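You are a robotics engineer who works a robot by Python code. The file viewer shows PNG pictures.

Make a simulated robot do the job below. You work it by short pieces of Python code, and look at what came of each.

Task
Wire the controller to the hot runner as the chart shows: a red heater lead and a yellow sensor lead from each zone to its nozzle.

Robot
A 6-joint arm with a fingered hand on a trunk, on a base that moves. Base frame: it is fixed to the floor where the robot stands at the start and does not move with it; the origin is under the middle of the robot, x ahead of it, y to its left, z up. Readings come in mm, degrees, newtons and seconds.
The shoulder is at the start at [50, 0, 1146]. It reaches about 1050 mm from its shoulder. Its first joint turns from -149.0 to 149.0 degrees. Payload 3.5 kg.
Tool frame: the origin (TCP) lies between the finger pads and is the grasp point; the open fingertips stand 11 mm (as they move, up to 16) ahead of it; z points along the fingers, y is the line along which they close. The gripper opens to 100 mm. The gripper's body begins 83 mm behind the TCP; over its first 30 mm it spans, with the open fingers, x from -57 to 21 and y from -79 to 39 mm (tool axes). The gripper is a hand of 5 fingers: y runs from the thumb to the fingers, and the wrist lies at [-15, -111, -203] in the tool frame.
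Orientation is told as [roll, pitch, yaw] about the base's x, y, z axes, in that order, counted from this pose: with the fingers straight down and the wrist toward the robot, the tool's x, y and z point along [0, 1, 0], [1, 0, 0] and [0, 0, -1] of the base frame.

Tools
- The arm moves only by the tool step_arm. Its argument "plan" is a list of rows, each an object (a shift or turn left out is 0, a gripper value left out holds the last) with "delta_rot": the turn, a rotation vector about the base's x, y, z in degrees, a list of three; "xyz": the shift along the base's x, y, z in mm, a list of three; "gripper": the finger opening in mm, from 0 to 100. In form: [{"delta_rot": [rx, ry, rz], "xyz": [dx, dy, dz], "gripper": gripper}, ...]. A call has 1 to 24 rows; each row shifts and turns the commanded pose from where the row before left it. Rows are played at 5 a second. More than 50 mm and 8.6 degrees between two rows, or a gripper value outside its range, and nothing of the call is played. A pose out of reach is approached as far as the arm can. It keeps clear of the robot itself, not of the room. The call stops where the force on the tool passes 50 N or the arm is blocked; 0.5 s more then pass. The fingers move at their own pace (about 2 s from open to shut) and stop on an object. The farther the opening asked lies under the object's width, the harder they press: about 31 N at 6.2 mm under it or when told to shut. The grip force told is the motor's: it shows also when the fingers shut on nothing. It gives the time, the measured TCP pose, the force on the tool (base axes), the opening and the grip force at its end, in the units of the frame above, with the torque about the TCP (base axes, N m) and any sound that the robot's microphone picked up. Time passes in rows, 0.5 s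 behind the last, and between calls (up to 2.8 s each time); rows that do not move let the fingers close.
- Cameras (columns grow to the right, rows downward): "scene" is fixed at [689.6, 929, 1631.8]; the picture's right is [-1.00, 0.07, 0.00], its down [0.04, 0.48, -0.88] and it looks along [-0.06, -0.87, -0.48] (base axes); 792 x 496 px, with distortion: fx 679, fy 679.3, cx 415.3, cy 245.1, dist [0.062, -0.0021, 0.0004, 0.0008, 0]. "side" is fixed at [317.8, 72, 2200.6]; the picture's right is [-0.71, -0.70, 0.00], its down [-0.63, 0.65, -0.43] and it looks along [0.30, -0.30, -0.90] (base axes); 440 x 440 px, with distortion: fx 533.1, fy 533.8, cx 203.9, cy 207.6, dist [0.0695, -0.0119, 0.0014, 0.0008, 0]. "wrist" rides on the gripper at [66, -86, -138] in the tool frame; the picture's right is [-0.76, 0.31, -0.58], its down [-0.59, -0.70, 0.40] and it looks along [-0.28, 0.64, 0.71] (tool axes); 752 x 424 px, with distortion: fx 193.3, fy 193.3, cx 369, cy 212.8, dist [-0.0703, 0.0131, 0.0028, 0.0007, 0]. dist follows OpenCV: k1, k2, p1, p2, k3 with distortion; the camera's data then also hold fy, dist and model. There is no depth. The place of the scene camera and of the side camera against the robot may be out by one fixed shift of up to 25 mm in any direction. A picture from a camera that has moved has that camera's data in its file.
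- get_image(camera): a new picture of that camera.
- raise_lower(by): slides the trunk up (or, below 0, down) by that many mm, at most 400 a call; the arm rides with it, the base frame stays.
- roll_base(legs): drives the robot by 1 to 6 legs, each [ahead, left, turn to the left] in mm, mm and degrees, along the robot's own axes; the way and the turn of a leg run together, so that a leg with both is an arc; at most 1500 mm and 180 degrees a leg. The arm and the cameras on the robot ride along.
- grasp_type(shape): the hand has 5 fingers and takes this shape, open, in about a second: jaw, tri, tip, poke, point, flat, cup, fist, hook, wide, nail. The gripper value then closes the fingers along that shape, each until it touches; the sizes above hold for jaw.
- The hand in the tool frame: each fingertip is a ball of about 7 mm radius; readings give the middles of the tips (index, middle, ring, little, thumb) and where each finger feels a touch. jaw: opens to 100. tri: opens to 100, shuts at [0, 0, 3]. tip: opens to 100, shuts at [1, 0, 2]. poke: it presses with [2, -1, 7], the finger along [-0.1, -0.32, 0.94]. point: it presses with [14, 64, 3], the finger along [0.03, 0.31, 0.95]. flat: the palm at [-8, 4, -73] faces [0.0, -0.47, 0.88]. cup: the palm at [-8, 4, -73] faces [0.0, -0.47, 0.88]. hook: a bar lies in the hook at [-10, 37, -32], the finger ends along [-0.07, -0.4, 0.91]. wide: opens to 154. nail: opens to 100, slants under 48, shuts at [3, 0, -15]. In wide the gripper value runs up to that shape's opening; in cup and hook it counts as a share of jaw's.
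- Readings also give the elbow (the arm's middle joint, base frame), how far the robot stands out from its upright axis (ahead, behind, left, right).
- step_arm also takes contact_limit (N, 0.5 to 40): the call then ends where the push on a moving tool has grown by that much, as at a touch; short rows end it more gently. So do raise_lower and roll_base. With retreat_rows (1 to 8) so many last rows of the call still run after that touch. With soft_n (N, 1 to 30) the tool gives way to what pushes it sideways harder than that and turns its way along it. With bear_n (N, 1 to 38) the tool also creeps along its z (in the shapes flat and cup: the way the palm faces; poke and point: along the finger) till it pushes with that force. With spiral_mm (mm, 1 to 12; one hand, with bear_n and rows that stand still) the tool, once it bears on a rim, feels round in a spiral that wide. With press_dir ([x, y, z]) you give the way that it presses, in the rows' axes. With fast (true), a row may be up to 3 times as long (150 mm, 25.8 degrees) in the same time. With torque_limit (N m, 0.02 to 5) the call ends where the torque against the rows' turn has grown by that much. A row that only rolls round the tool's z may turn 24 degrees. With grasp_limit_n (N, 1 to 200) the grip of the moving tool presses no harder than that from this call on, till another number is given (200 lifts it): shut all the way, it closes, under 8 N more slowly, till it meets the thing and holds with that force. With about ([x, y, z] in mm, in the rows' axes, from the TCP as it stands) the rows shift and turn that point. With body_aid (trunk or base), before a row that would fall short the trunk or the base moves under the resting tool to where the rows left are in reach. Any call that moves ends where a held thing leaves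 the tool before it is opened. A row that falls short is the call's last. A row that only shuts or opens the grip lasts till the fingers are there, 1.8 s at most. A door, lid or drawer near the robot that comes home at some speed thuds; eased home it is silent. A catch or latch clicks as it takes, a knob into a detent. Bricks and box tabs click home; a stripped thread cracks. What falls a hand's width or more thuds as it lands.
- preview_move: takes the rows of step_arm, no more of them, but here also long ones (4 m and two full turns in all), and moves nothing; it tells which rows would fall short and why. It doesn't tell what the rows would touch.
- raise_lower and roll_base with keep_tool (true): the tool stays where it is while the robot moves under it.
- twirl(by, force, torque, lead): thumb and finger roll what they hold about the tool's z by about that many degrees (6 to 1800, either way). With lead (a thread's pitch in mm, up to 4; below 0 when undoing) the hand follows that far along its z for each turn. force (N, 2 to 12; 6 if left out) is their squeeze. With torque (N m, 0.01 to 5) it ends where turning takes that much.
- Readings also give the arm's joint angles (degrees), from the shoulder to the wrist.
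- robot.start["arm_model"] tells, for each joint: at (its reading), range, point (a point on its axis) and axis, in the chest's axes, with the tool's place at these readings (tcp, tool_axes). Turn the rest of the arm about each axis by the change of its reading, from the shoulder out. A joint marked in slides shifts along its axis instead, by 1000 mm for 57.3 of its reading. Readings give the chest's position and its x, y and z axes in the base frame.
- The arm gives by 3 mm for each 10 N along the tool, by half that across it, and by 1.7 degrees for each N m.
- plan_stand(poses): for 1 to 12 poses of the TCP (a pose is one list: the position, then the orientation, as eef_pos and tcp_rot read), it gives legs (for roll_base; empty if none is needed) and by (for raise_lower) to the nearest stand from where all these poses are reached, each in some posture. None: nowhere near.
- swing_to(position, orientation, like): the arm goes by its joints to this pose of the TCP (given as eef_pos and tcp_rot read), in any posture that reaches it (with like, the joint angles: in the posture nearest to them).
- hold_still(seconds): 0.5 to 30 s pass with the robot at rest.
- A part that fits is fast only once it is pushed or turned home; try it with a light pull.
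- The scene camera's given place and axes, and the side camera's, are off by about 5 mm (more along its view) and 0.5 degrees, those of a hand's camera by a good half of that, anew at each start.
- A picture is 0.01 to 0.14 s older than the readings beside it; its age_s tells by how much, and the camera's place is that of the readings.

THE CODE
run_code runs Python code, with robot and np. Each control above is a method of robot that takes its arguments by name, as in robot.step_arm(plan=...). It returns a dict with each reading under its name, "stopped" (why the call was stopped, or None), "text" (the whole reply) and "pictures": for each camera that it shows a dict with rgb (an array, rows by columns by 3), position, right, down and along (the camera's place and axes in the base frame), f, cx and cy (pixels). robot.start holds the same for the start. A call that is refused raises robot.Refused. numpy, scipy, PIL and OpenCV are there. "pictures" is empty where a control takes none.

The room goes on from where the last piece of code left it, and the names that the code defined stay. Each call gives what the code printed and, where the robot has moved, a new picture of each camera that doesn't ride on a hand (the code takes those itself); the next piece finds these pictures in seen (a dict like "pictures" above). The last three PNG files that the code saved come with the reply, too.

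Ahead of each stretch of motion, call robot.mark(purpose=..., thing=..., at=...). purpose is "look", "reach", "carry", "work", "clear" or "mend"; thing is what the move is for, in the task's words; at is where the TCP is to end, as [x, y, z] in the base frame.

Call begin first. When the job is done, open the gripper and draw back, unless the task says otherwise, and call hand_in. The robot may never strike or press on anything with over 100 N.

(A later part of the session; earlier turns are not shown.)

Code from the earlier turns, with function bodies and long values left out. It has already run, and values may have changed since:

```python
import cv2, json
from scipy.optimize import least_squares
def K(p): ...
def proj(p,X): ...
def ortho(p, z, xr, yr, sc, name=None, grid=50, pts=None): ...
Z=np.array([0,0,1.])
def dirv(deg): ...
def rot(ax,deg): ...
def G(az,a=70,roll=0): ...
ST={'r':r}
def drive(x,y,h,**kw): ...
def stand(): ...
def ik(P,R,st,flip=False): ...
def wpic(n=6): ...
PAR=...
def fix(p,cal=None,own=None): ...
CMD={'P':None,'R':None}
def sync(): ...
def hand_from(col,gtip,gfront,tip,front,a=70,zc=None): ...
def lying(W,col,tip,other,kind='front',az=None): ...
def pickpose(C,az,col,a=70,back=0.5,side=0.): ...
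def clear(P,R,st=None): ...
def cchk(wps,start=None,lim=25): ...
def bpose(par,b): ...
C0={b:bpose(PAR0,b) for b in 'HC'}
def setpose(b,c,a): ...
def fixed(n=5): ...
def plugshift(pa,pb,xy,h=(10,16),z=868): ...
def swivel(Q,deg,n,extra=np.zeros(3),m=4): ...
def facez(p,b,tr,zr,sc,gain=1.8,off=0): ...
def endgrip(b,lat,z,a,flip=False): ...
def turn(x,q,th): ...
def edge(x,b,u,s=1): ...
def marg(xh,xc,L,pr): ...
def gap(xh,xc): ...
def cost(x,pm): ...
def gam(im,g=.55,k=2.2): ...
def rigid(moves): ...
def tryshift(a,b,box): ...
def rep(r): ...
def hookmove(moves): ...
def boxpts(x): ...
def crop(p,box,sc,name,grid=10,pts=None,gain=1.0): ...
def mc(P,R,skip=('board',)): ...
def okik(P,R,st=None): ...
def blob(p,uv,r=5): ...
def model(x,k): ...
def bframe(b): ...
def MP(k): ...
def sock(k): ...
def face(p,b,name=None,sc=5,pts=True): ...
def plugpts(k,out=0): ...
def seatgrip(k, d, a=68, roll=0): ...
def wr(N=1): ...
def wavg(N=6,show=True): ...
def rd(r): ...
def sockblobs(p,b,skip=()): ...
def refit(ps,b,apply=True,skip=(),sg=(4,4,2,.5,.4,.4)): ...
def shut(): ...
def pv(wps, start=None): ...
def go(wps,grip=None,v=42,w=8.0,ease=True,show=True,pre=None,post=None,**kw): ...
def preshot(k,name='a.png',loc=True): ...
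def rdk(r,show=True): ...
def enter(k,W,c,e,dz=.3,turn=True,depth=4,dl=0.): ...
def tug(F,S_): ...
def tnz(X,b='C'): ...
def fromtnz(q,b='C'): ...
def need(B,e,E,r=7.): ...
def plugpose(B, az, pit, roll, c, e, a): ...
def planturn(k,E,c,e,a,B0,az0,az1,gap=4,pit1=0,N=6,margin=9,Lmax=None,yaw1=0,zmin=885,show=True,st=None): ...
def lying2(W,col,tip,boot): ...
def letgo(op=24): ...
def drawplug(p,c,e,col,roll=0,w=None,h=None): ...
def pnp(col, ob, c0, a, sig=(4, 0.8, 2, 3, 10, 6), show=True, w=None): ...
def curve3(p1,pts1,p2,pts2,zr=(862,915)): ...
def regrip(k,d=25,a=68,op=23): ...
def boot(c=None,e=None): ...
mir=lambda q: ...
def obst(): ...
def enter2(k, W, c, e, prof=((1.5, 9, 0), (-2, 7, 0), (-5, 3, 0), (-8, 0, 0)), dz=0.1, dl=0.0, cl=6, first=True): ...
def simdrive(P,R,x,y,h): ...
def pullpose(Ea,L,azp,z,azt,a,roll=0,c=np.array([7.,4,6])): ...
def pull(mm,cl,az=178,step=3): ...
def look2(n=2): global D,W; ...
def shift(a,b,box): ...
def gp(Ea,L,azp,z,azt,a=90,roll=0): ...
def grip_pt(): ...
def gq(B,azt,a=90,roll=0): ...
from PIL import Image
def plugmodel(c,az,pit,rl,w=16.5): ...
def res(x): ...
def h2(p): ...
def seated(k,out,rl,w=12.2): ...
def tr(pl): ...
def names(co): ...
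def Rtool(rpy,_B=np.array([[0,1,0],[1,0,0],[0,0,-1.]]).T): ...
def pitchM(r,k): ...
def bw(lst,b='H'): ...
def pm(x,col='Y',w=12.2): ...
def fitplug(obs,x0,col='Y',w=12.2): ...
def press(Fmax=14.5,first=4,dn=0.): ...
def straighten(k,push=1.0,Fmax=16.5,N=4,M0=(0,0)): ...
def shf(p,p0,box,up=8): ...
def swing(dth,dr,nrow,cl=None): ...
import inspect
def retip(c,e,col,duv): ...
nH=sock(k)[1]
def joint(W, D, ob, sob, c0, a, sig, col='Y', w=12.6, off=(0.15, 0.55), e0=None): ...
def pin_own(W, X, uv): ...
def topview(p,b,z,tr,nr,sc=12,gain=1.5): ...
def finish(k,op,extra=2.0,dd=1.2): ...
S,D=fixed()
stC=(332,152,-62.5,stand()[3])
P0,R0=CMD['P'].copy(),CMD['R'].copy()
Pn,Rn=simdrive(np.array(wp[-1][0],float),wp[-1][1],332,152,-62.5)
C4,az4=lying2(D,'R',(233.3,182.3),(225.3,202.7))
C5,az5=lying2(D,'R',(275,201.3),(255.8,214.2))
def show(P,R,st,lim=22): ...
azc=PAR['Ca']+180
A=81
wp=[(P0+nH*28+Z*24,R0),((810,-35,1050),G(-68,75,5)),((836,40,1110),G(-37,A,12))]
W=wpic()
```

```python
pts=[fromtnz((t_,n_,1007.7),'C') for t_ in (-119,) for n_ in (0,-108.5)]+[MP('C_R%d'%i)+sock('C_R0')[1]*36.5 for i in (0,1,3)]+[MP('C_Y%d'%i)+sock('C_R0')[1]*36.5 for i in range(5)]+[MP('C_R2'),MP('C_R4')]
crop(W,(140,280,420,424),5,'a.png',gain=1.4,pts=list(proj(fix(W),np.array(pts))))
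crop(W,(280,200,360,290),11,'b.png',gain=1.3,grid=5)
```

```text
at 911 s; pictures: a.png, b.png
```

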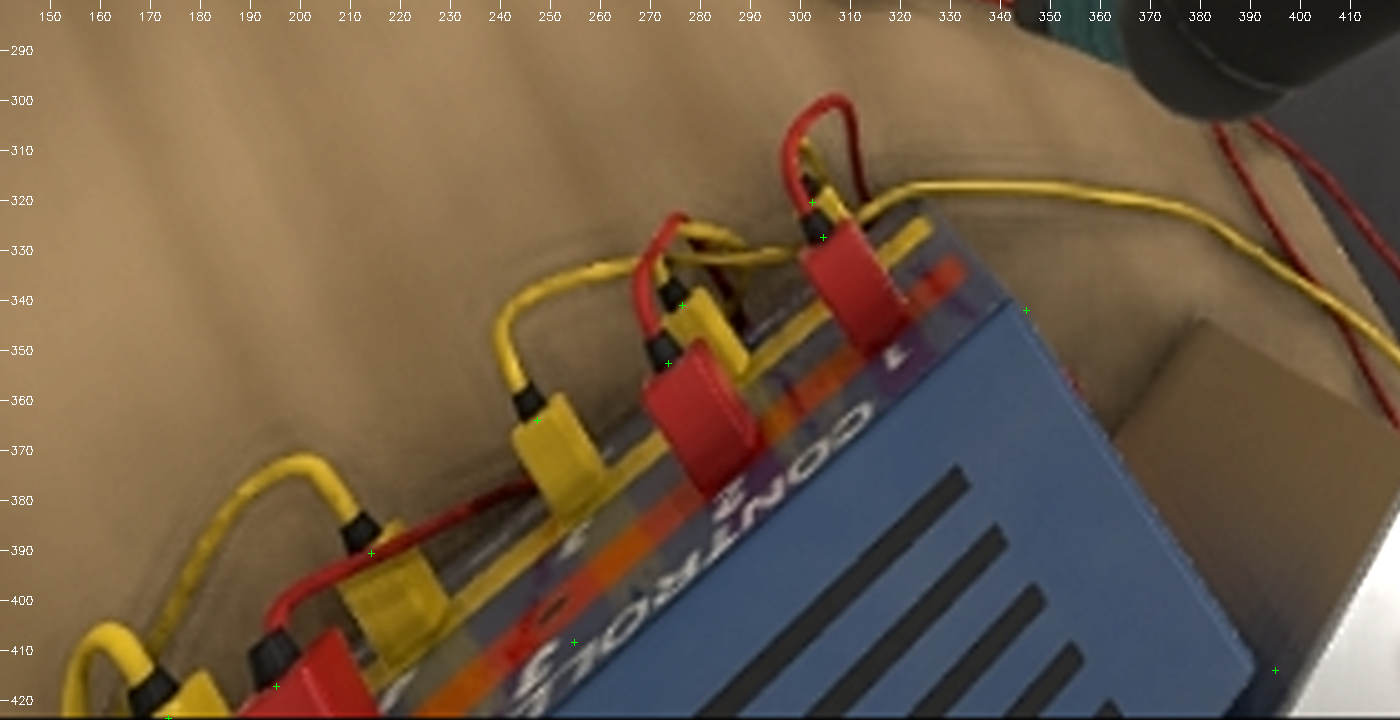

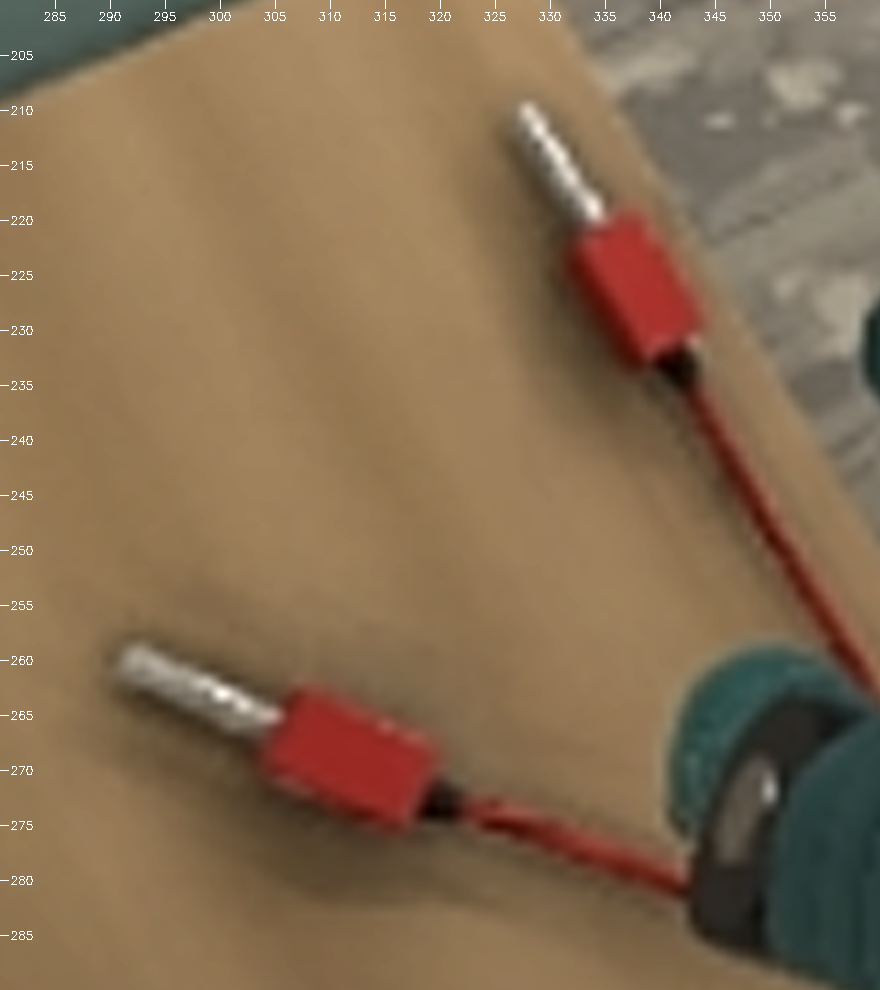

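```python
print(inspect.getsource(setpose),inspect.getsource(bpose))
PAR_before=dict(PAR);c_,a_=bpose(PAR,'C')
obs={('C_R2',0):(250.3,401.6),('C_R0',36.5):(301.5,322.5),('C_R1',36.5):(271,348.3),('C_R3',36.5):(194.3,406.8),('C_Y2',36.5):(244.6,358),('C_Y3',36.5):(210.8,382.6),('C_Y4',36.5):(169.5,414),('C_Y0',36.5):(300.8,315),('C_Y1',36.5):(273.6,336)}
def res(x):
    setpose('C',c_+np.r_[x[:2],0],a_+x[2]);n=sock('C_R0')[1]
    return np.concatenate([proj(fix(W),MP(kk)+n*d)[0]-np.array(uv) for (kk,d),uv in obs.items()])
so=least_squares(res,np.zeros(3),loss='soft_l1');print(so.x,res(so.x).round(1));c,a=bpose(PAR,'C');print(c,a,'moved',np.linalg.norm(c-C0['C'][0]),C0['C'])
S,D=fixed()
def corners(b): return np.array([fromtnz((t_,n_,z_),b) for t_ in (-119,119) for n_ in (0,-108.5) for z_ in (1007.7,)])
crop(S,(190,190,370,290),7,'a.png',gain=1.3,pts=list(proj(fix(S),np.vstack([corners('C'),corners('H')]))))
crop(D,(65,110,210,270),7,'b.png',gain=1.3,pts=list(proj(fix(D),np.vstack([corners('C'),corners('H')]))))
C4,az4=lying2(W,'R',(290.8,259.3),(322,273.2));C5,az5=lying2(W,'R',(327.3,209),(342.6,235.2))
```

```text
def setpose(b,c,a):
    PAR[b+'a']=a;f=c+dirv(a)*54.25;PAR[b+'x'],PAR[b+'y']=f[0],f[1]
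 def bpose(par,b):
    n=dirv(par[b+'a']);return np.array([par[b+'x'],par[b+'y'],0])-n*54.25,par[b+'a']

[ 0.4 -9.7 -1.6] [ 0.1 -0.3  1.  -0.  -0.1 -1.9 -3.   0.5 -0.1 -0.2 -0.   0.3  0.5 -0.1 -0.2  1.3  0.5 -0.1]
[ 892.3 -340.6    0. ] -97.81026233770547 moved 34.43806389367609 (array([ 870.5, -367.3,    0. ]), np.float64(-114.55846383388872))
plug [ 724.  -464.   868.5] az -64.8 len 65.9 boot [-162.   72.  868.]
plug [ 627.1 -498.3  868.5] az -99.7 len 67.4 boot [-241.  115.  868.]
at 911 s; pictures: a.png, b.png
```

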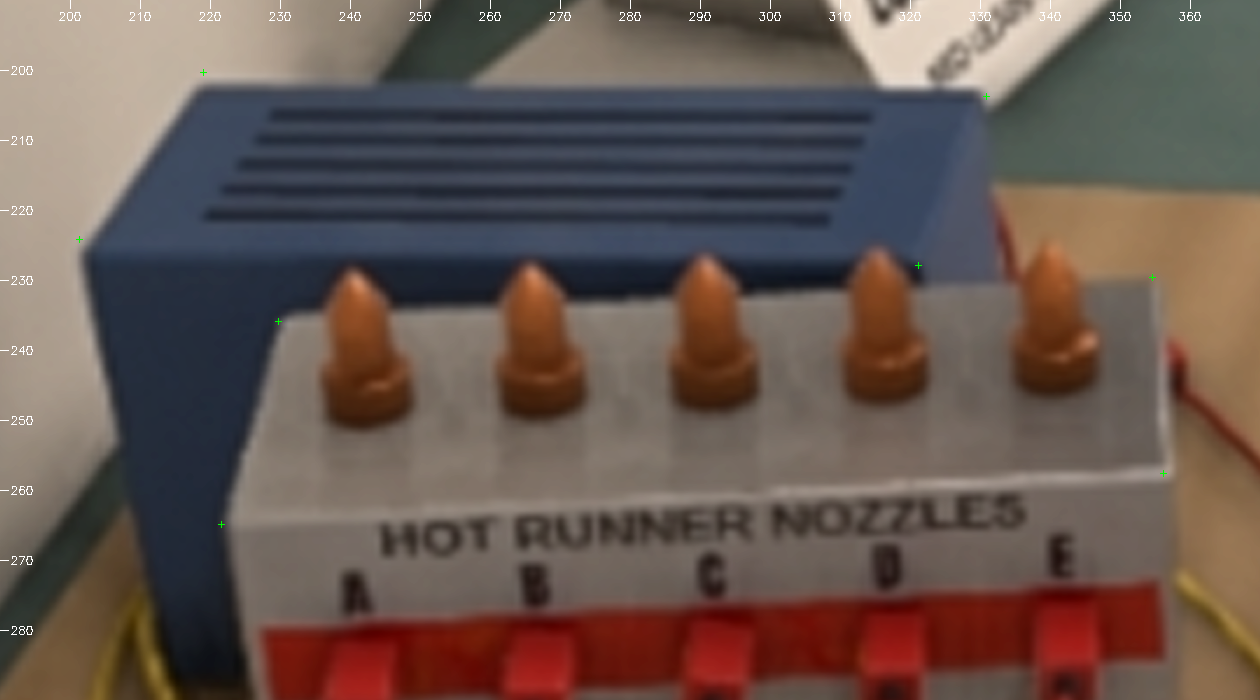

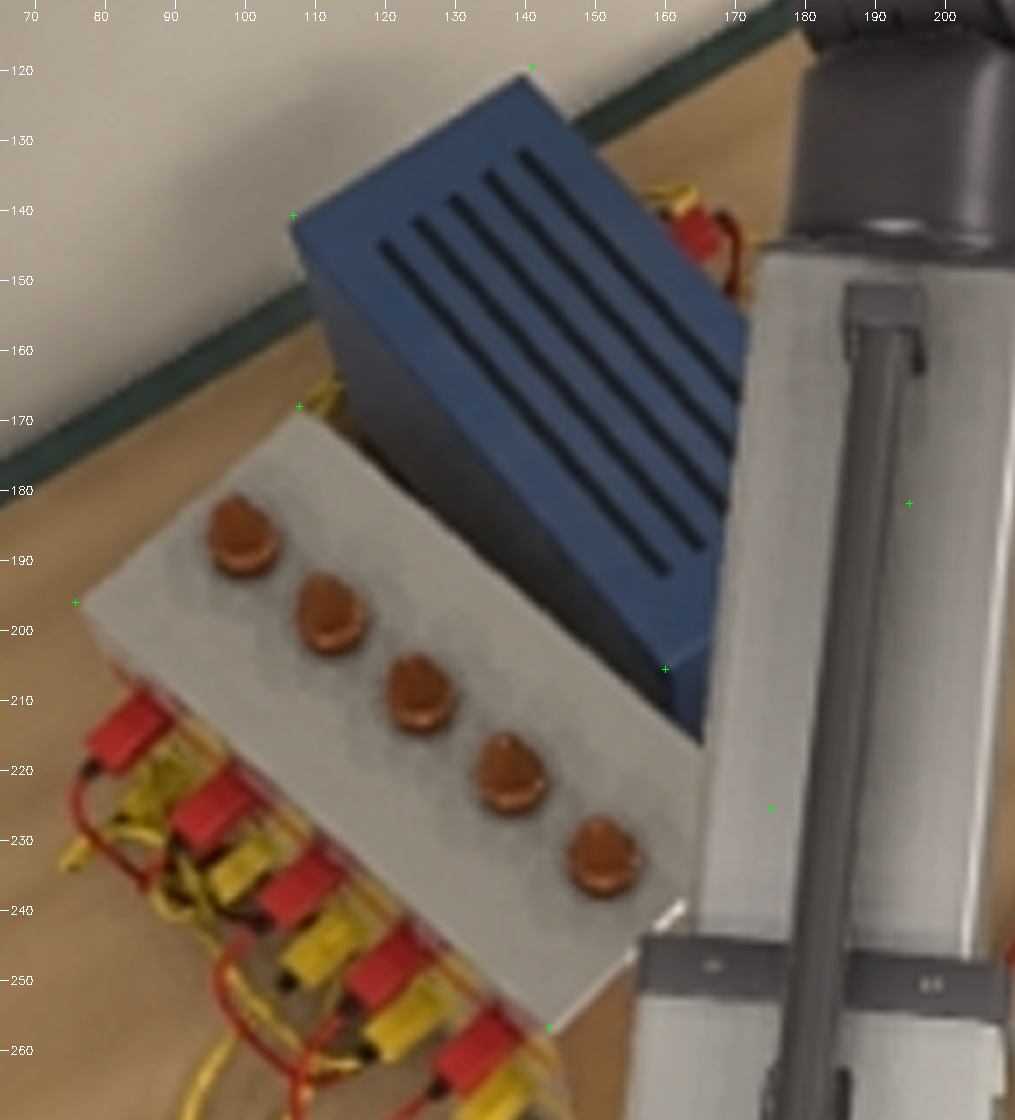

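```python
st=stand()
for A_ in (81,84):
  for daz in (0,-5):
    for rl in (12,15):
      Pk,Rk=pickpose(C4,az4+daz,'R',A_,back=3);Pk[2]=874;Rk=rot(dirv(az4),rl)@Rk
      print(A_,daz,rl,*show(Pk,Rk,st,30))
```

```text
81 0 12 {'C': (10, 'wrist'), 'C_R0': (26, 'wrist'), 'loopR3': (30, 'thumb')} [651. -80. 113.]
81 0 15 {'C': (17, 'wrist')} [648. -79. 111.]
81 -5 12 {'C': (12, 'wrist'), 'C_R0': (22, 'wrist'), 'loopR3': (29, 'thumb')} [661. -83. 116.]
81 -5 15 {'C': (18, 'wrist'), 'C_R0': (28, 'wrist')} [658. -82. 115.]
84 0 12 {'C': (15, 'wrist'), 'C_R0': (25, 'wrist'), 'loopR3': (29, 'thumb')} [661. -83. 110.]
84 0 15 {'C': (21, 'wrist')} [657. -82. 109.]
84 -5 12 {'C': (18, 'wrist'), 'C_R0': (21, 'wrist'), 'loopR3': (29, 'thumb')} [671. -86. 114.]
84 -5 15 {'C': (23, 'wrist'), 'C_R0': (27, 'wrist')} [667. -85. 113.]
at 911 s; pictures: none, as the robot has not moved
```

```python
A=81;RL=13
Ph,Rh=pickpose(C4,az4-3,'R',A,back=3.5);Rh=rot(dirv(az4),RL)@Rh;Ph[2]=897
wp=[(Ph+np.array([-8,-3,80]),Rh),(Ph,Rh)];assert cchk(wp,lim=35)
r=go(wp,grip=24)
W=wpic();crop(W,(280,195,390,285),10,'a.png',gain=1.5,grid=5)
Image.fromarray(cv2.resize(np.clip(W['rgb']*1.3,0,255).astype(np.uint8),None,fx=2,fy=2,interpolation=cv2.INTER_CUBIC)).save('w.png')
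```

```text
rows 7 ok min [ -11.4   82.3  643.5  -26.8 -100.8  106.8] max [-10.7 101.  652.1 -25.2 -83.6 113.7]
clearance {'C': (22, 'wrist', 7), 'loopR3': (30, 'thumb', 7), 'C_R0': (35, 'thumb', 7)}
t 912.7 pos [723.3, -460.6, 895.4] rpy [8.3, 13.1, -157.8] F [-0.4, 0.1, -0.1] w 23.8 0.1 q [-11.1, 82.1, 0.0, 10.0, -25.3, -83.3, 113.6]  
    joints allow a turn about the tool's z of: [70.0, -260.0] | stops so far: 1, the hardest at 51 N
at 913 s; pictures: scene, side, a.png, w.png
```

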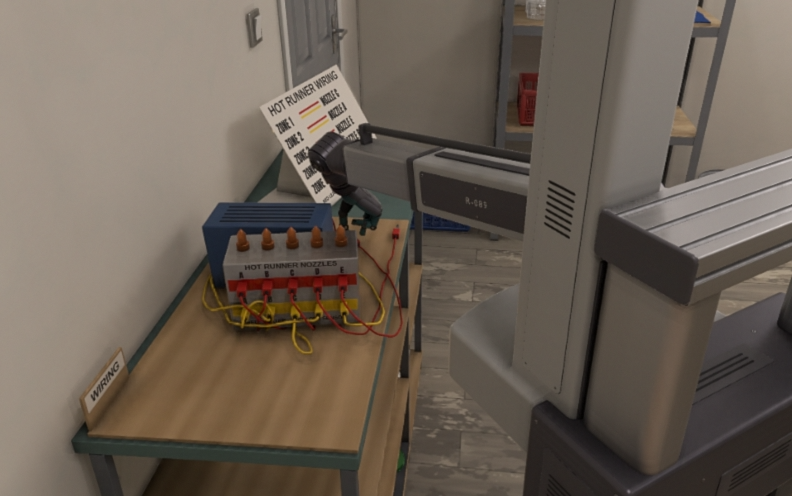

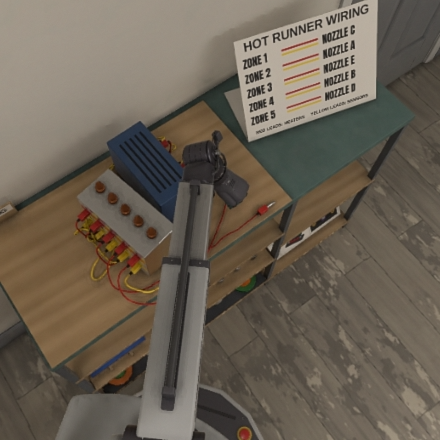

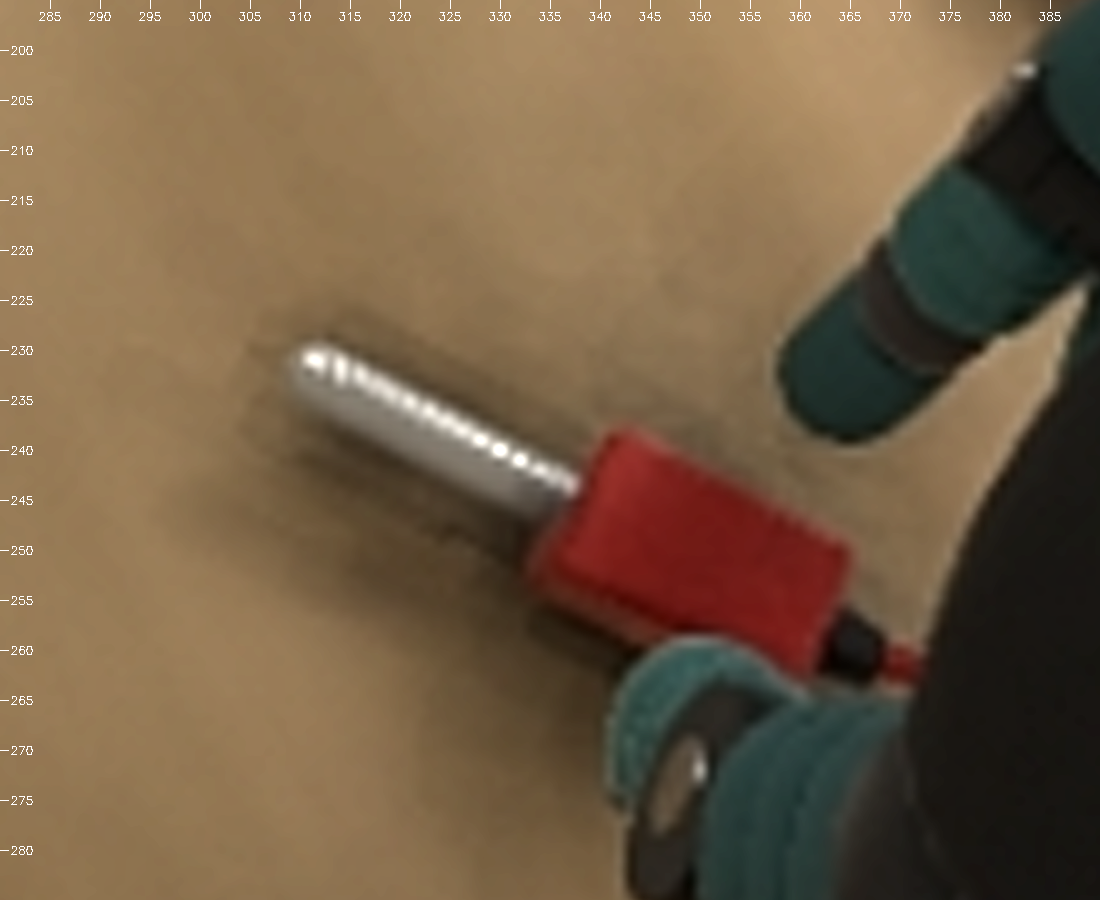

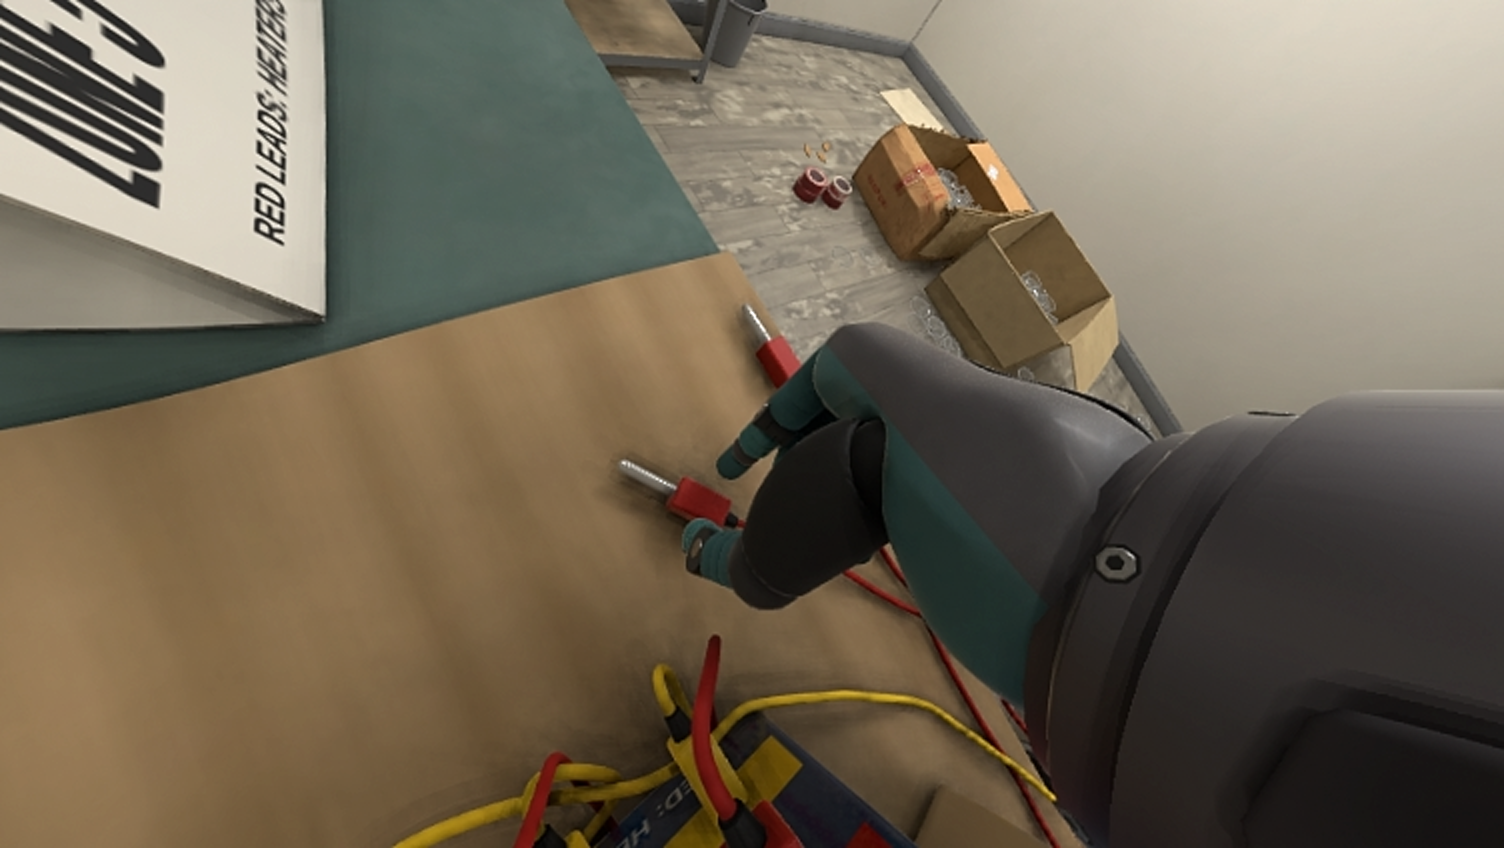

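```python
C1,az1=lying(W,'R',(309.3,230.8),(337.6,245.2));C2,az2=lying2(W,'R',(309.3,230.8),(368.5,261))
C=(C1+C2)/2;az=(az1+az2)/2
Pk,Rk=pickpose(C,az-1.5,'R',A,back=4.0,side=.5);Rk=rot(dirv(az),RL)@Rk;Pk[2]=874.8
print(show(Pk,Rk,stand(),30))
go([(Pk+Z*9,Rk),(Pk,Rk)],v=9,ease=False,contact_limit=5)
W=shut();crop(W,(298,205,378,260),14,'a.png',gain=1.6,grid=5)
```

```text
plug [ 724.5 -462.9  868.5] az -64.5 len 30.8
plug [ 724.8 -463.2  868.5] az -64.7 len 66.7 boot [-162.   71.  868.]
({'C': (12, 'wrist'), 'C_R0': (27, 'wrist'), 'loopR3': (29, 'thumb')}, array([651., -81., 113.]))
t 913.9 pos [722.8, -458.5, 875.1] rpy [8.4, 13.0, -156.1] F [0.7, 0.2, -0.5] w 23.8 0.1 q [-11.2, 80.3, 0.0, 9.9, -25.5, -81.0, 113.1]  
    joints allow a turn about the tool's z of: [70.0, -80.0] | stops so far: 1, the hardest at 51 N
t 915.0 pos [721.9, -458.4, 874.6] rpy [8.4, 13.0, -156.1] F [-0.3, 0.2, -0.1] w 16.6 31.1 q [-11.2, 80.3, 0.0, 9.9, -25.5, -81.0, 113.1]  
    mean force: [0.27, -0.16, 0.1] | touch: [[-0.2, 11.2, 4.2], -, -, -, [1.3, -6.2, 3.0]] | joints allow a turn about the tool's z of: [70.0, -80.0] | stops so far: 1, the hardest at 51 N
[[1.3, 15.7, 2.7], [-7.6, -11.7, -33.5], [-23.5, -16.9, -40.4], [-33.6, -15.9, -49.3], [-0.1, -11.7, 1.7]]
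at 915 s; pictures: scene, side, a.png
```

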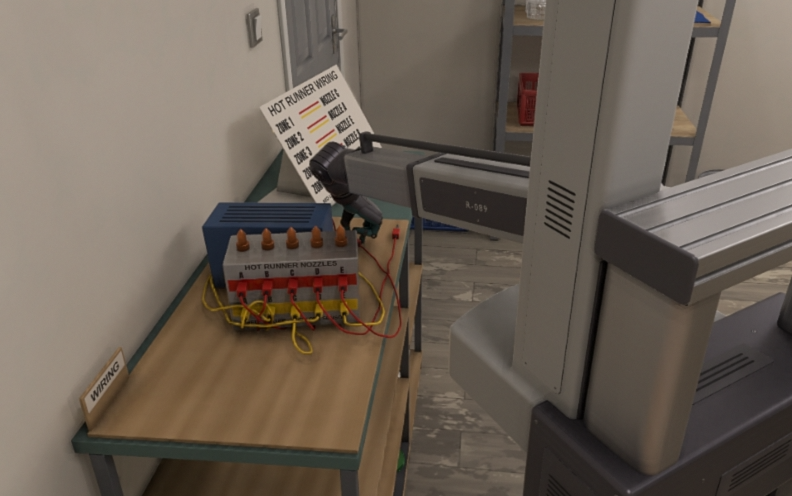

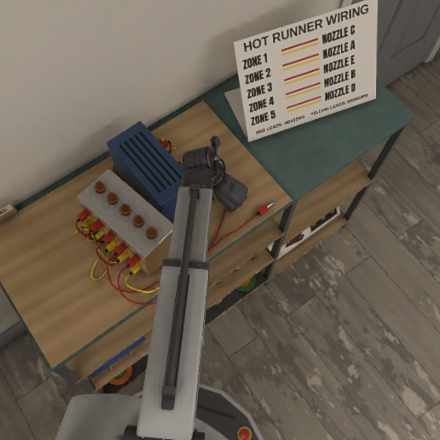

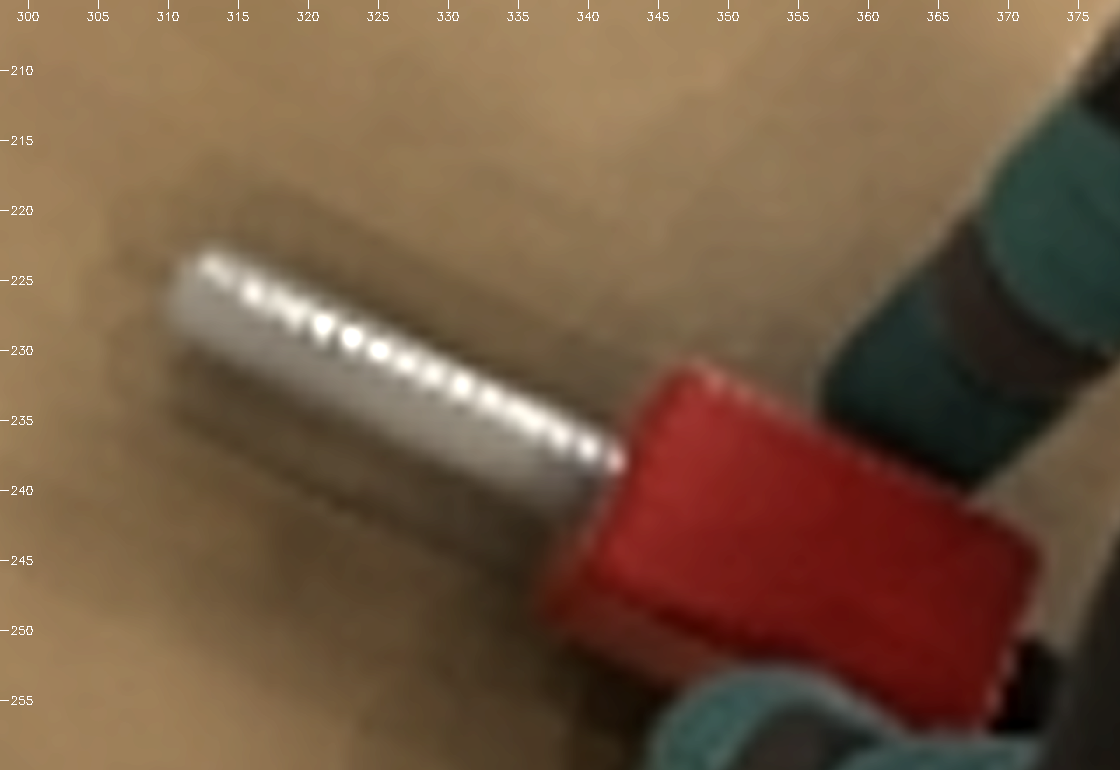

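```python
GT=(310.2,224.6);GF=(342.3,239.6)
HC,HE=hand_from('R',GT,GF,GT,GF,A);print(HC,HE)
nC=sock('C_R2')[1];tC=np.cross(Z,nC)
robot.mark(purpose='carry',thing='red heater plug of nozzle E to zone 3',at=(MP('C_R2')+nC*52).tolist())
r=go([(CMD['P']+Z*7+dirv(az)*6,CMD['R'])],v=5,ease=False,post=[{},{}]);print(r['fingertips'])
W=wpic();crop(W,(298,205,378,260),14,'a.png',gain=1.6,grid=5)
```

```text
c0 [1.9 3.  6.6] len 31.1 finger mid y 2.0
fwd,lat,up,yaw,pitch [ 0.1 -0.4  0.2 -5.2 -0.3] res [ 0.9  0.2 -1.6 -0.3] c [2.3 2.2 5.7] tip [45.6 -1.8 12.8]
[2.3 2.2 5.7] [ 1.  -0.1  0.2]
t 916.3 pos [725.9, -463.5, 880.5] rpy [8.4, 13.0, -156.1] F [0.1, 0.7, 0.8] w 15.6 31.3 q [-11.1, 80.9, 0.0, 10.2, -25.5, -81.5, 112.7]  
    mean force: [0.03, 0.15, -0.23] | touch: [[1.0, 11.8, 3.2], -, -, -, [1.1, -3.9, 0.7]] | joints allow a turn about the tool's z of: [70.0, -260.0] | stops so far: 1, the hardest at 51 N
[[0.5, 15.8, 2.8], [-8.3, -15.9, -48.0], [-22.9, -19.9, -54.2], [-31.9, -16.9, -61.9], [1.0, -9.2, 1.1]]
at 916 s; pictures: scene, side, a.png
```

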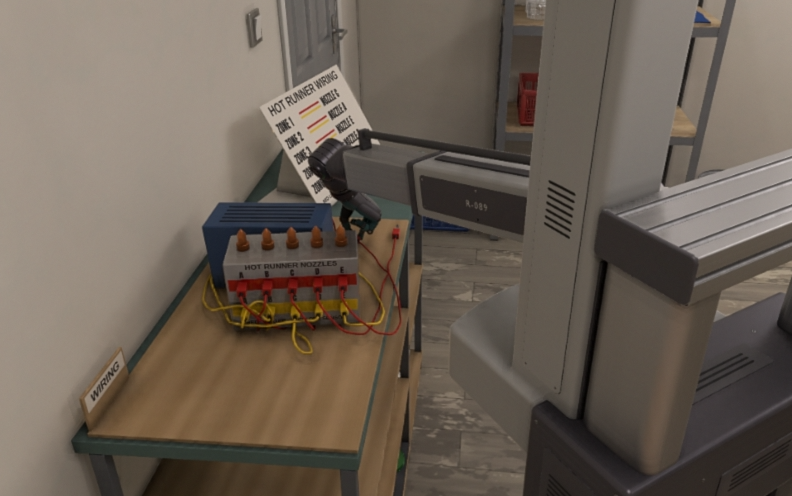

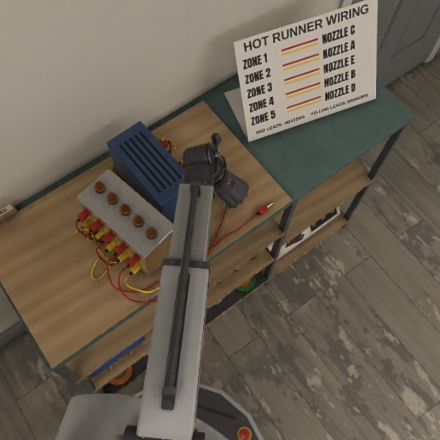

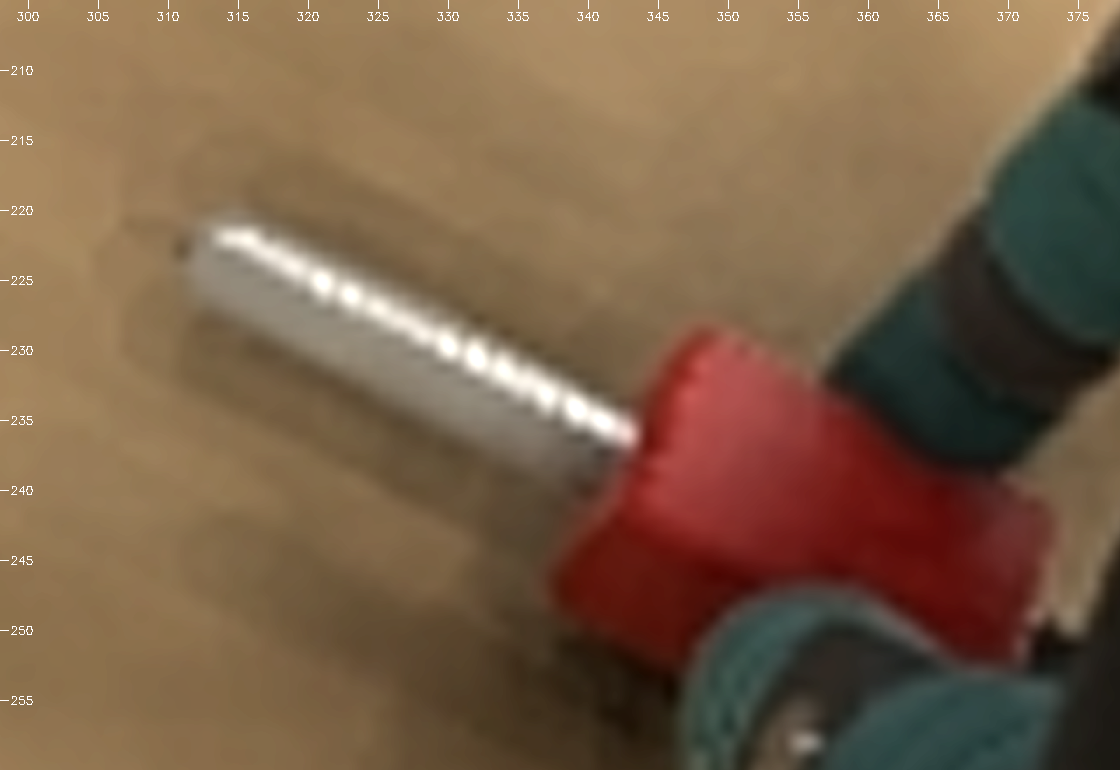

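```python
GT=(311.8,222.3);GF=(343.3,237.5);ST['gp']=W
c2,e2,rl2=pnp('R',{0:(348.3,227.3),2:(342.3,240.5),3:(337,247.3),4:(373.7,241.5),8:GT,9:GF},np.array([2,3.3,5.8]),A,sig=(4,.8,1.5,4,4,8))
HC,HE=c2,e2;k='C_R2';azc=PAR['Ca']+180;print(tnz(boot(),'C'))
lst=[((-158,92,918),-54,0,10),((-140,106,958),-20,0,6),((-95,113,982),20,0,3),((-45,106,983),55,0,2),((-10,86,971),76,0,3),((0,73,963.3),azc,0,3)]
wp=bw(lst,'C')
for (q_,az_,pit,rl_),(P,R) in zip(lst,wp):
    B=fromtnz(q_,'C');d=R@HE
    print(q_,az_,'tip',tnz(B+d*66.5,'C').round(),*show(P,R,stand(),28))
cchk(wp)
```

```text
fwd,lat,up,yaw,pitch,roll [ 0.3  0.5 -0.4 -2.7 -1.1  2.8] sd [0.2 0.6 0.9 1.2 1.9 2.9] res [-0.  -0.7 -0.1  0.8 -1.2  1.7  1.7 -0.9  0.7 -0.5 -1.6  0.3] c [2.3 3.8 6.2] tip [45.5  1.7 13.9]
[-161.4   75.5  874.4]
(-158, 92, 918) -54 tip [-112.  140.  918.] {} [651. -80. 104.]
(-140, 106, 958) -20 tip [-75. 120. 958.] {} [622. -66.  71.]
(-95, 113, 982) 20 tip [-36.  82. 982.] {} [622. -54.  22.]
(-45, 106, 983) 55 tip [-15.  47. 983.] {} [666. -59. -22.]
(-10, 86, 971) 76 tip [ -3.  20. 971.] {'C_R1': (21, 'thumb'), 'loopR2': (26, 'thumb')} [707. -68. -42.]
(0, 73, 963.3) 82.18973766229453 tip [ -0.   7. 963.] {'C_R1': (9, 'thumb'), 'C_R3': (22, 'pip'), 'loopR2': (20, 'thumb')} [714. -70. -47.]
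rows 20 ok min [-11.3  81.  615.  -28.5 -81.5 -47.3] max [ -5.3  88.9 714.   31.5 -53.5 112.7]
clearance {'C': (16, 'wrist', 0), 'C_R1': (9, 'thumb', 20), 'loopR2': (20, 'thumb', 20), 'C_R3': (22, 'pip', 20)}
at 916 s; pictures: none, as the robot has not moved
```

```python
lst[-1]=((0,75,963.3),azc,0,3);wp=bw(lst,'C')
r=go(wp,v=38,w=7.5)
W=wpic(8);print(r['fingertips'])
X,n=sock(k);crop(W,(285,200,378,262),13,'c.png',gain=1.7,grid=5,pts=list(proj(fix(W),X)))
face(W,'C','a.png')
S,D=fixed();ortho(fix(D),865,(560,1000),(-600,20),2,'b.png')
```

```text
t 921.1 pos [872.8, -449.2, 966.7] rpy [9.7, 3.0, -10.4] F [-0.7, 0.1, 0.1] w 15.7 31.5 q [-7.0, 87.5, 0.0, 13.5, 31.4, -70.2, -47.6]  
    touch: [[1.3, 10.9, 2.7], -, -, -, [0.9, -4.9, 1.6]] | joints allow a turn about the tool's z of: [140.0, -30.0] | stops so far: 1, the hardest at 51 N
[[0.5, 15.8, 2.8], [-8.3, -16.8, -49.4], [-23.0, -19.3, -54.8], [-31.6, -16.1, -62.7], [0.3, -8.8, 1.5]]
at 921 s; pictures: scene, side, c.png, a.png, b.png
```

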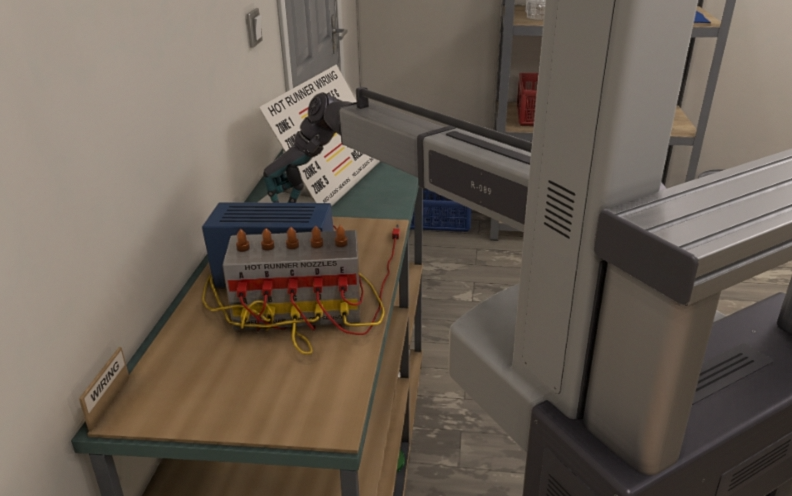

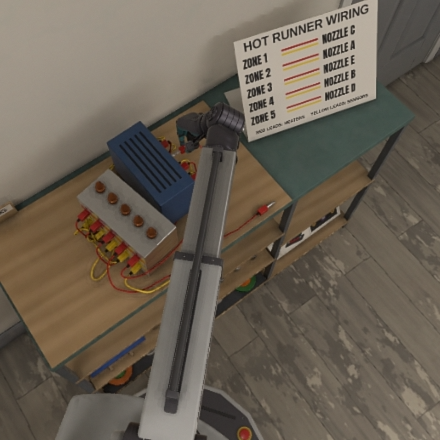

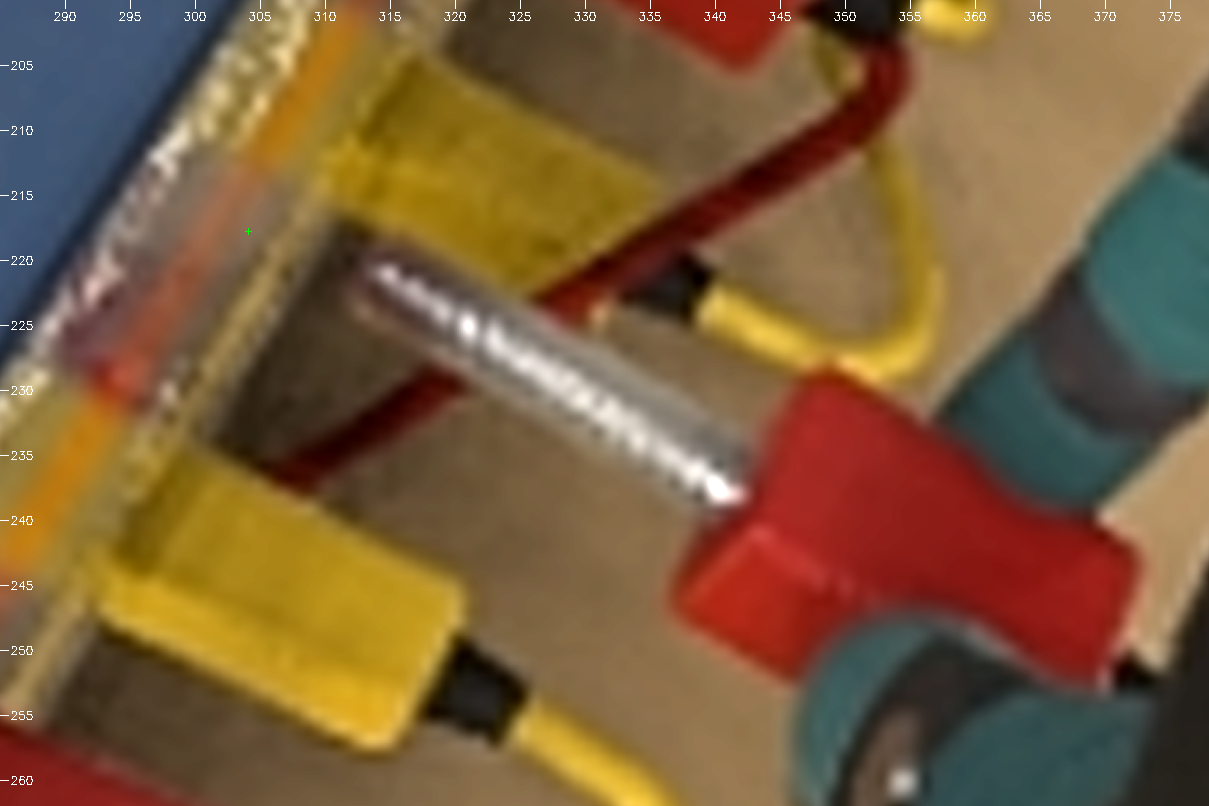

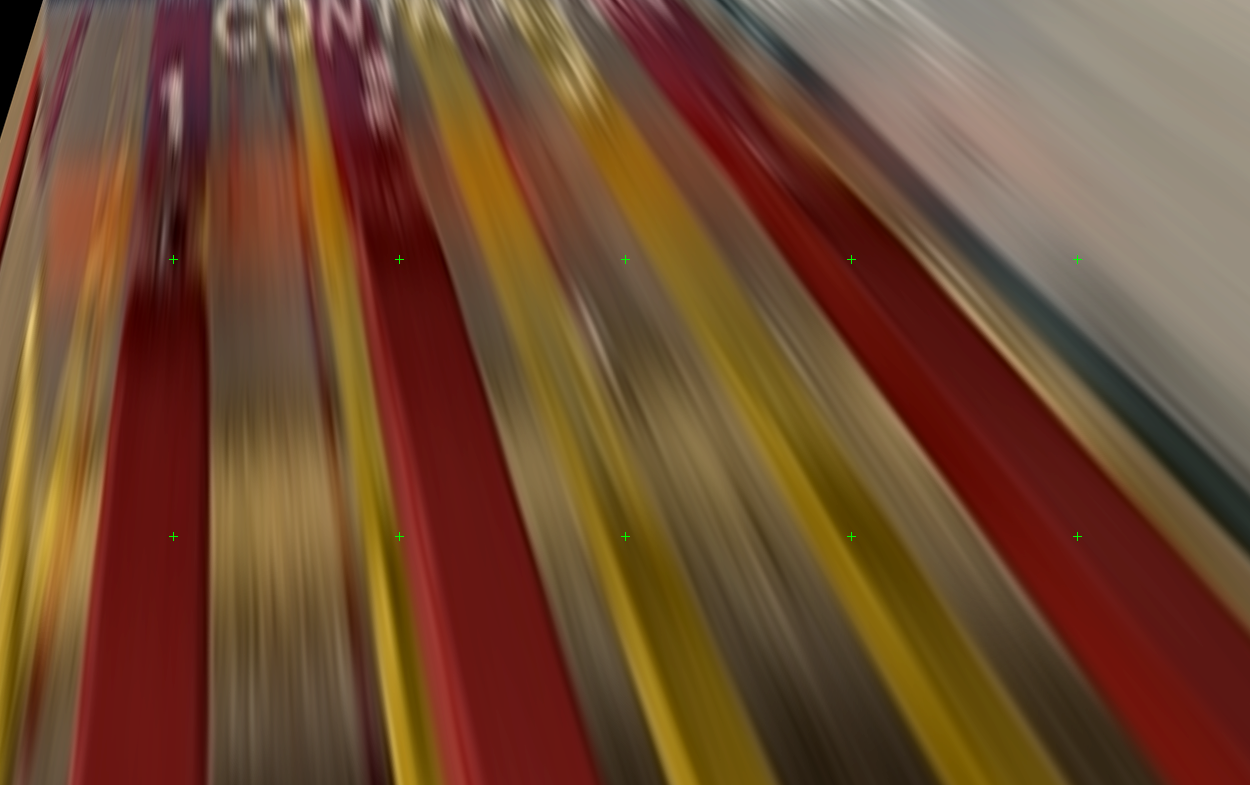

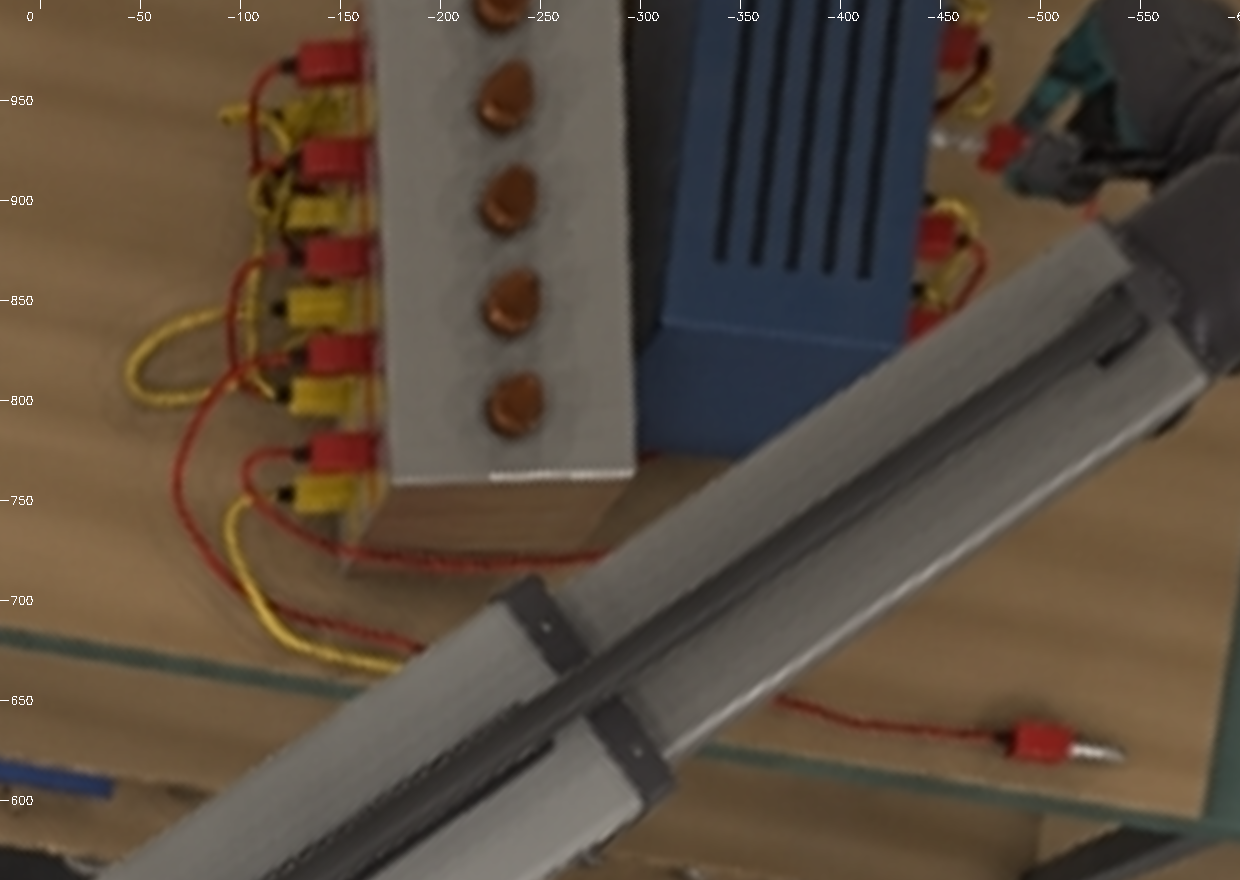

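```python
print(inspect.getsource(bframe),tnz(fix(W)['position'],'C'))
n=sock(k)[1]
pts=[MP(kk)+n*d for kk in ('C_R0','C_R1','C_R3','C_Y0','C_Y1','C_Y2','C_Y3','C_Y4') for d in (28,36.5)]
crop(W,(215,150,385,400),5,'a.png',gain=1.7,pts=list(proj(fix(W),np.array(pts))))
a=topview(W,'C',971,(-110,70),(-12,48),7,1.8);b=topview(W,'C',914,(-110,70),(-12,48),7,1.8)
for im in (a,b):
    for i in range(4): cv2.line(im,(int((110+(i-2)*45.24)*7),0),(int((110+(i-2)*45.24)*7),40),(0,255,0))
Image.fromarray(np.vstack([a,b])).save('b.png')
```

```text
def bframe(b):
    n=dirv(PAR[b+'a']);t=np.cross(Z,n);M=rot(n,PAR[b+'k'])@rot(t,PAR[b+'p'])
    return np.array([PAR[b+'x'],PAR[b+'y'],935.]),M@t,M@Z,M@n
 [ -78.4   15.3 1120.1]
at 921 s; pictures: a.png, b.png
```

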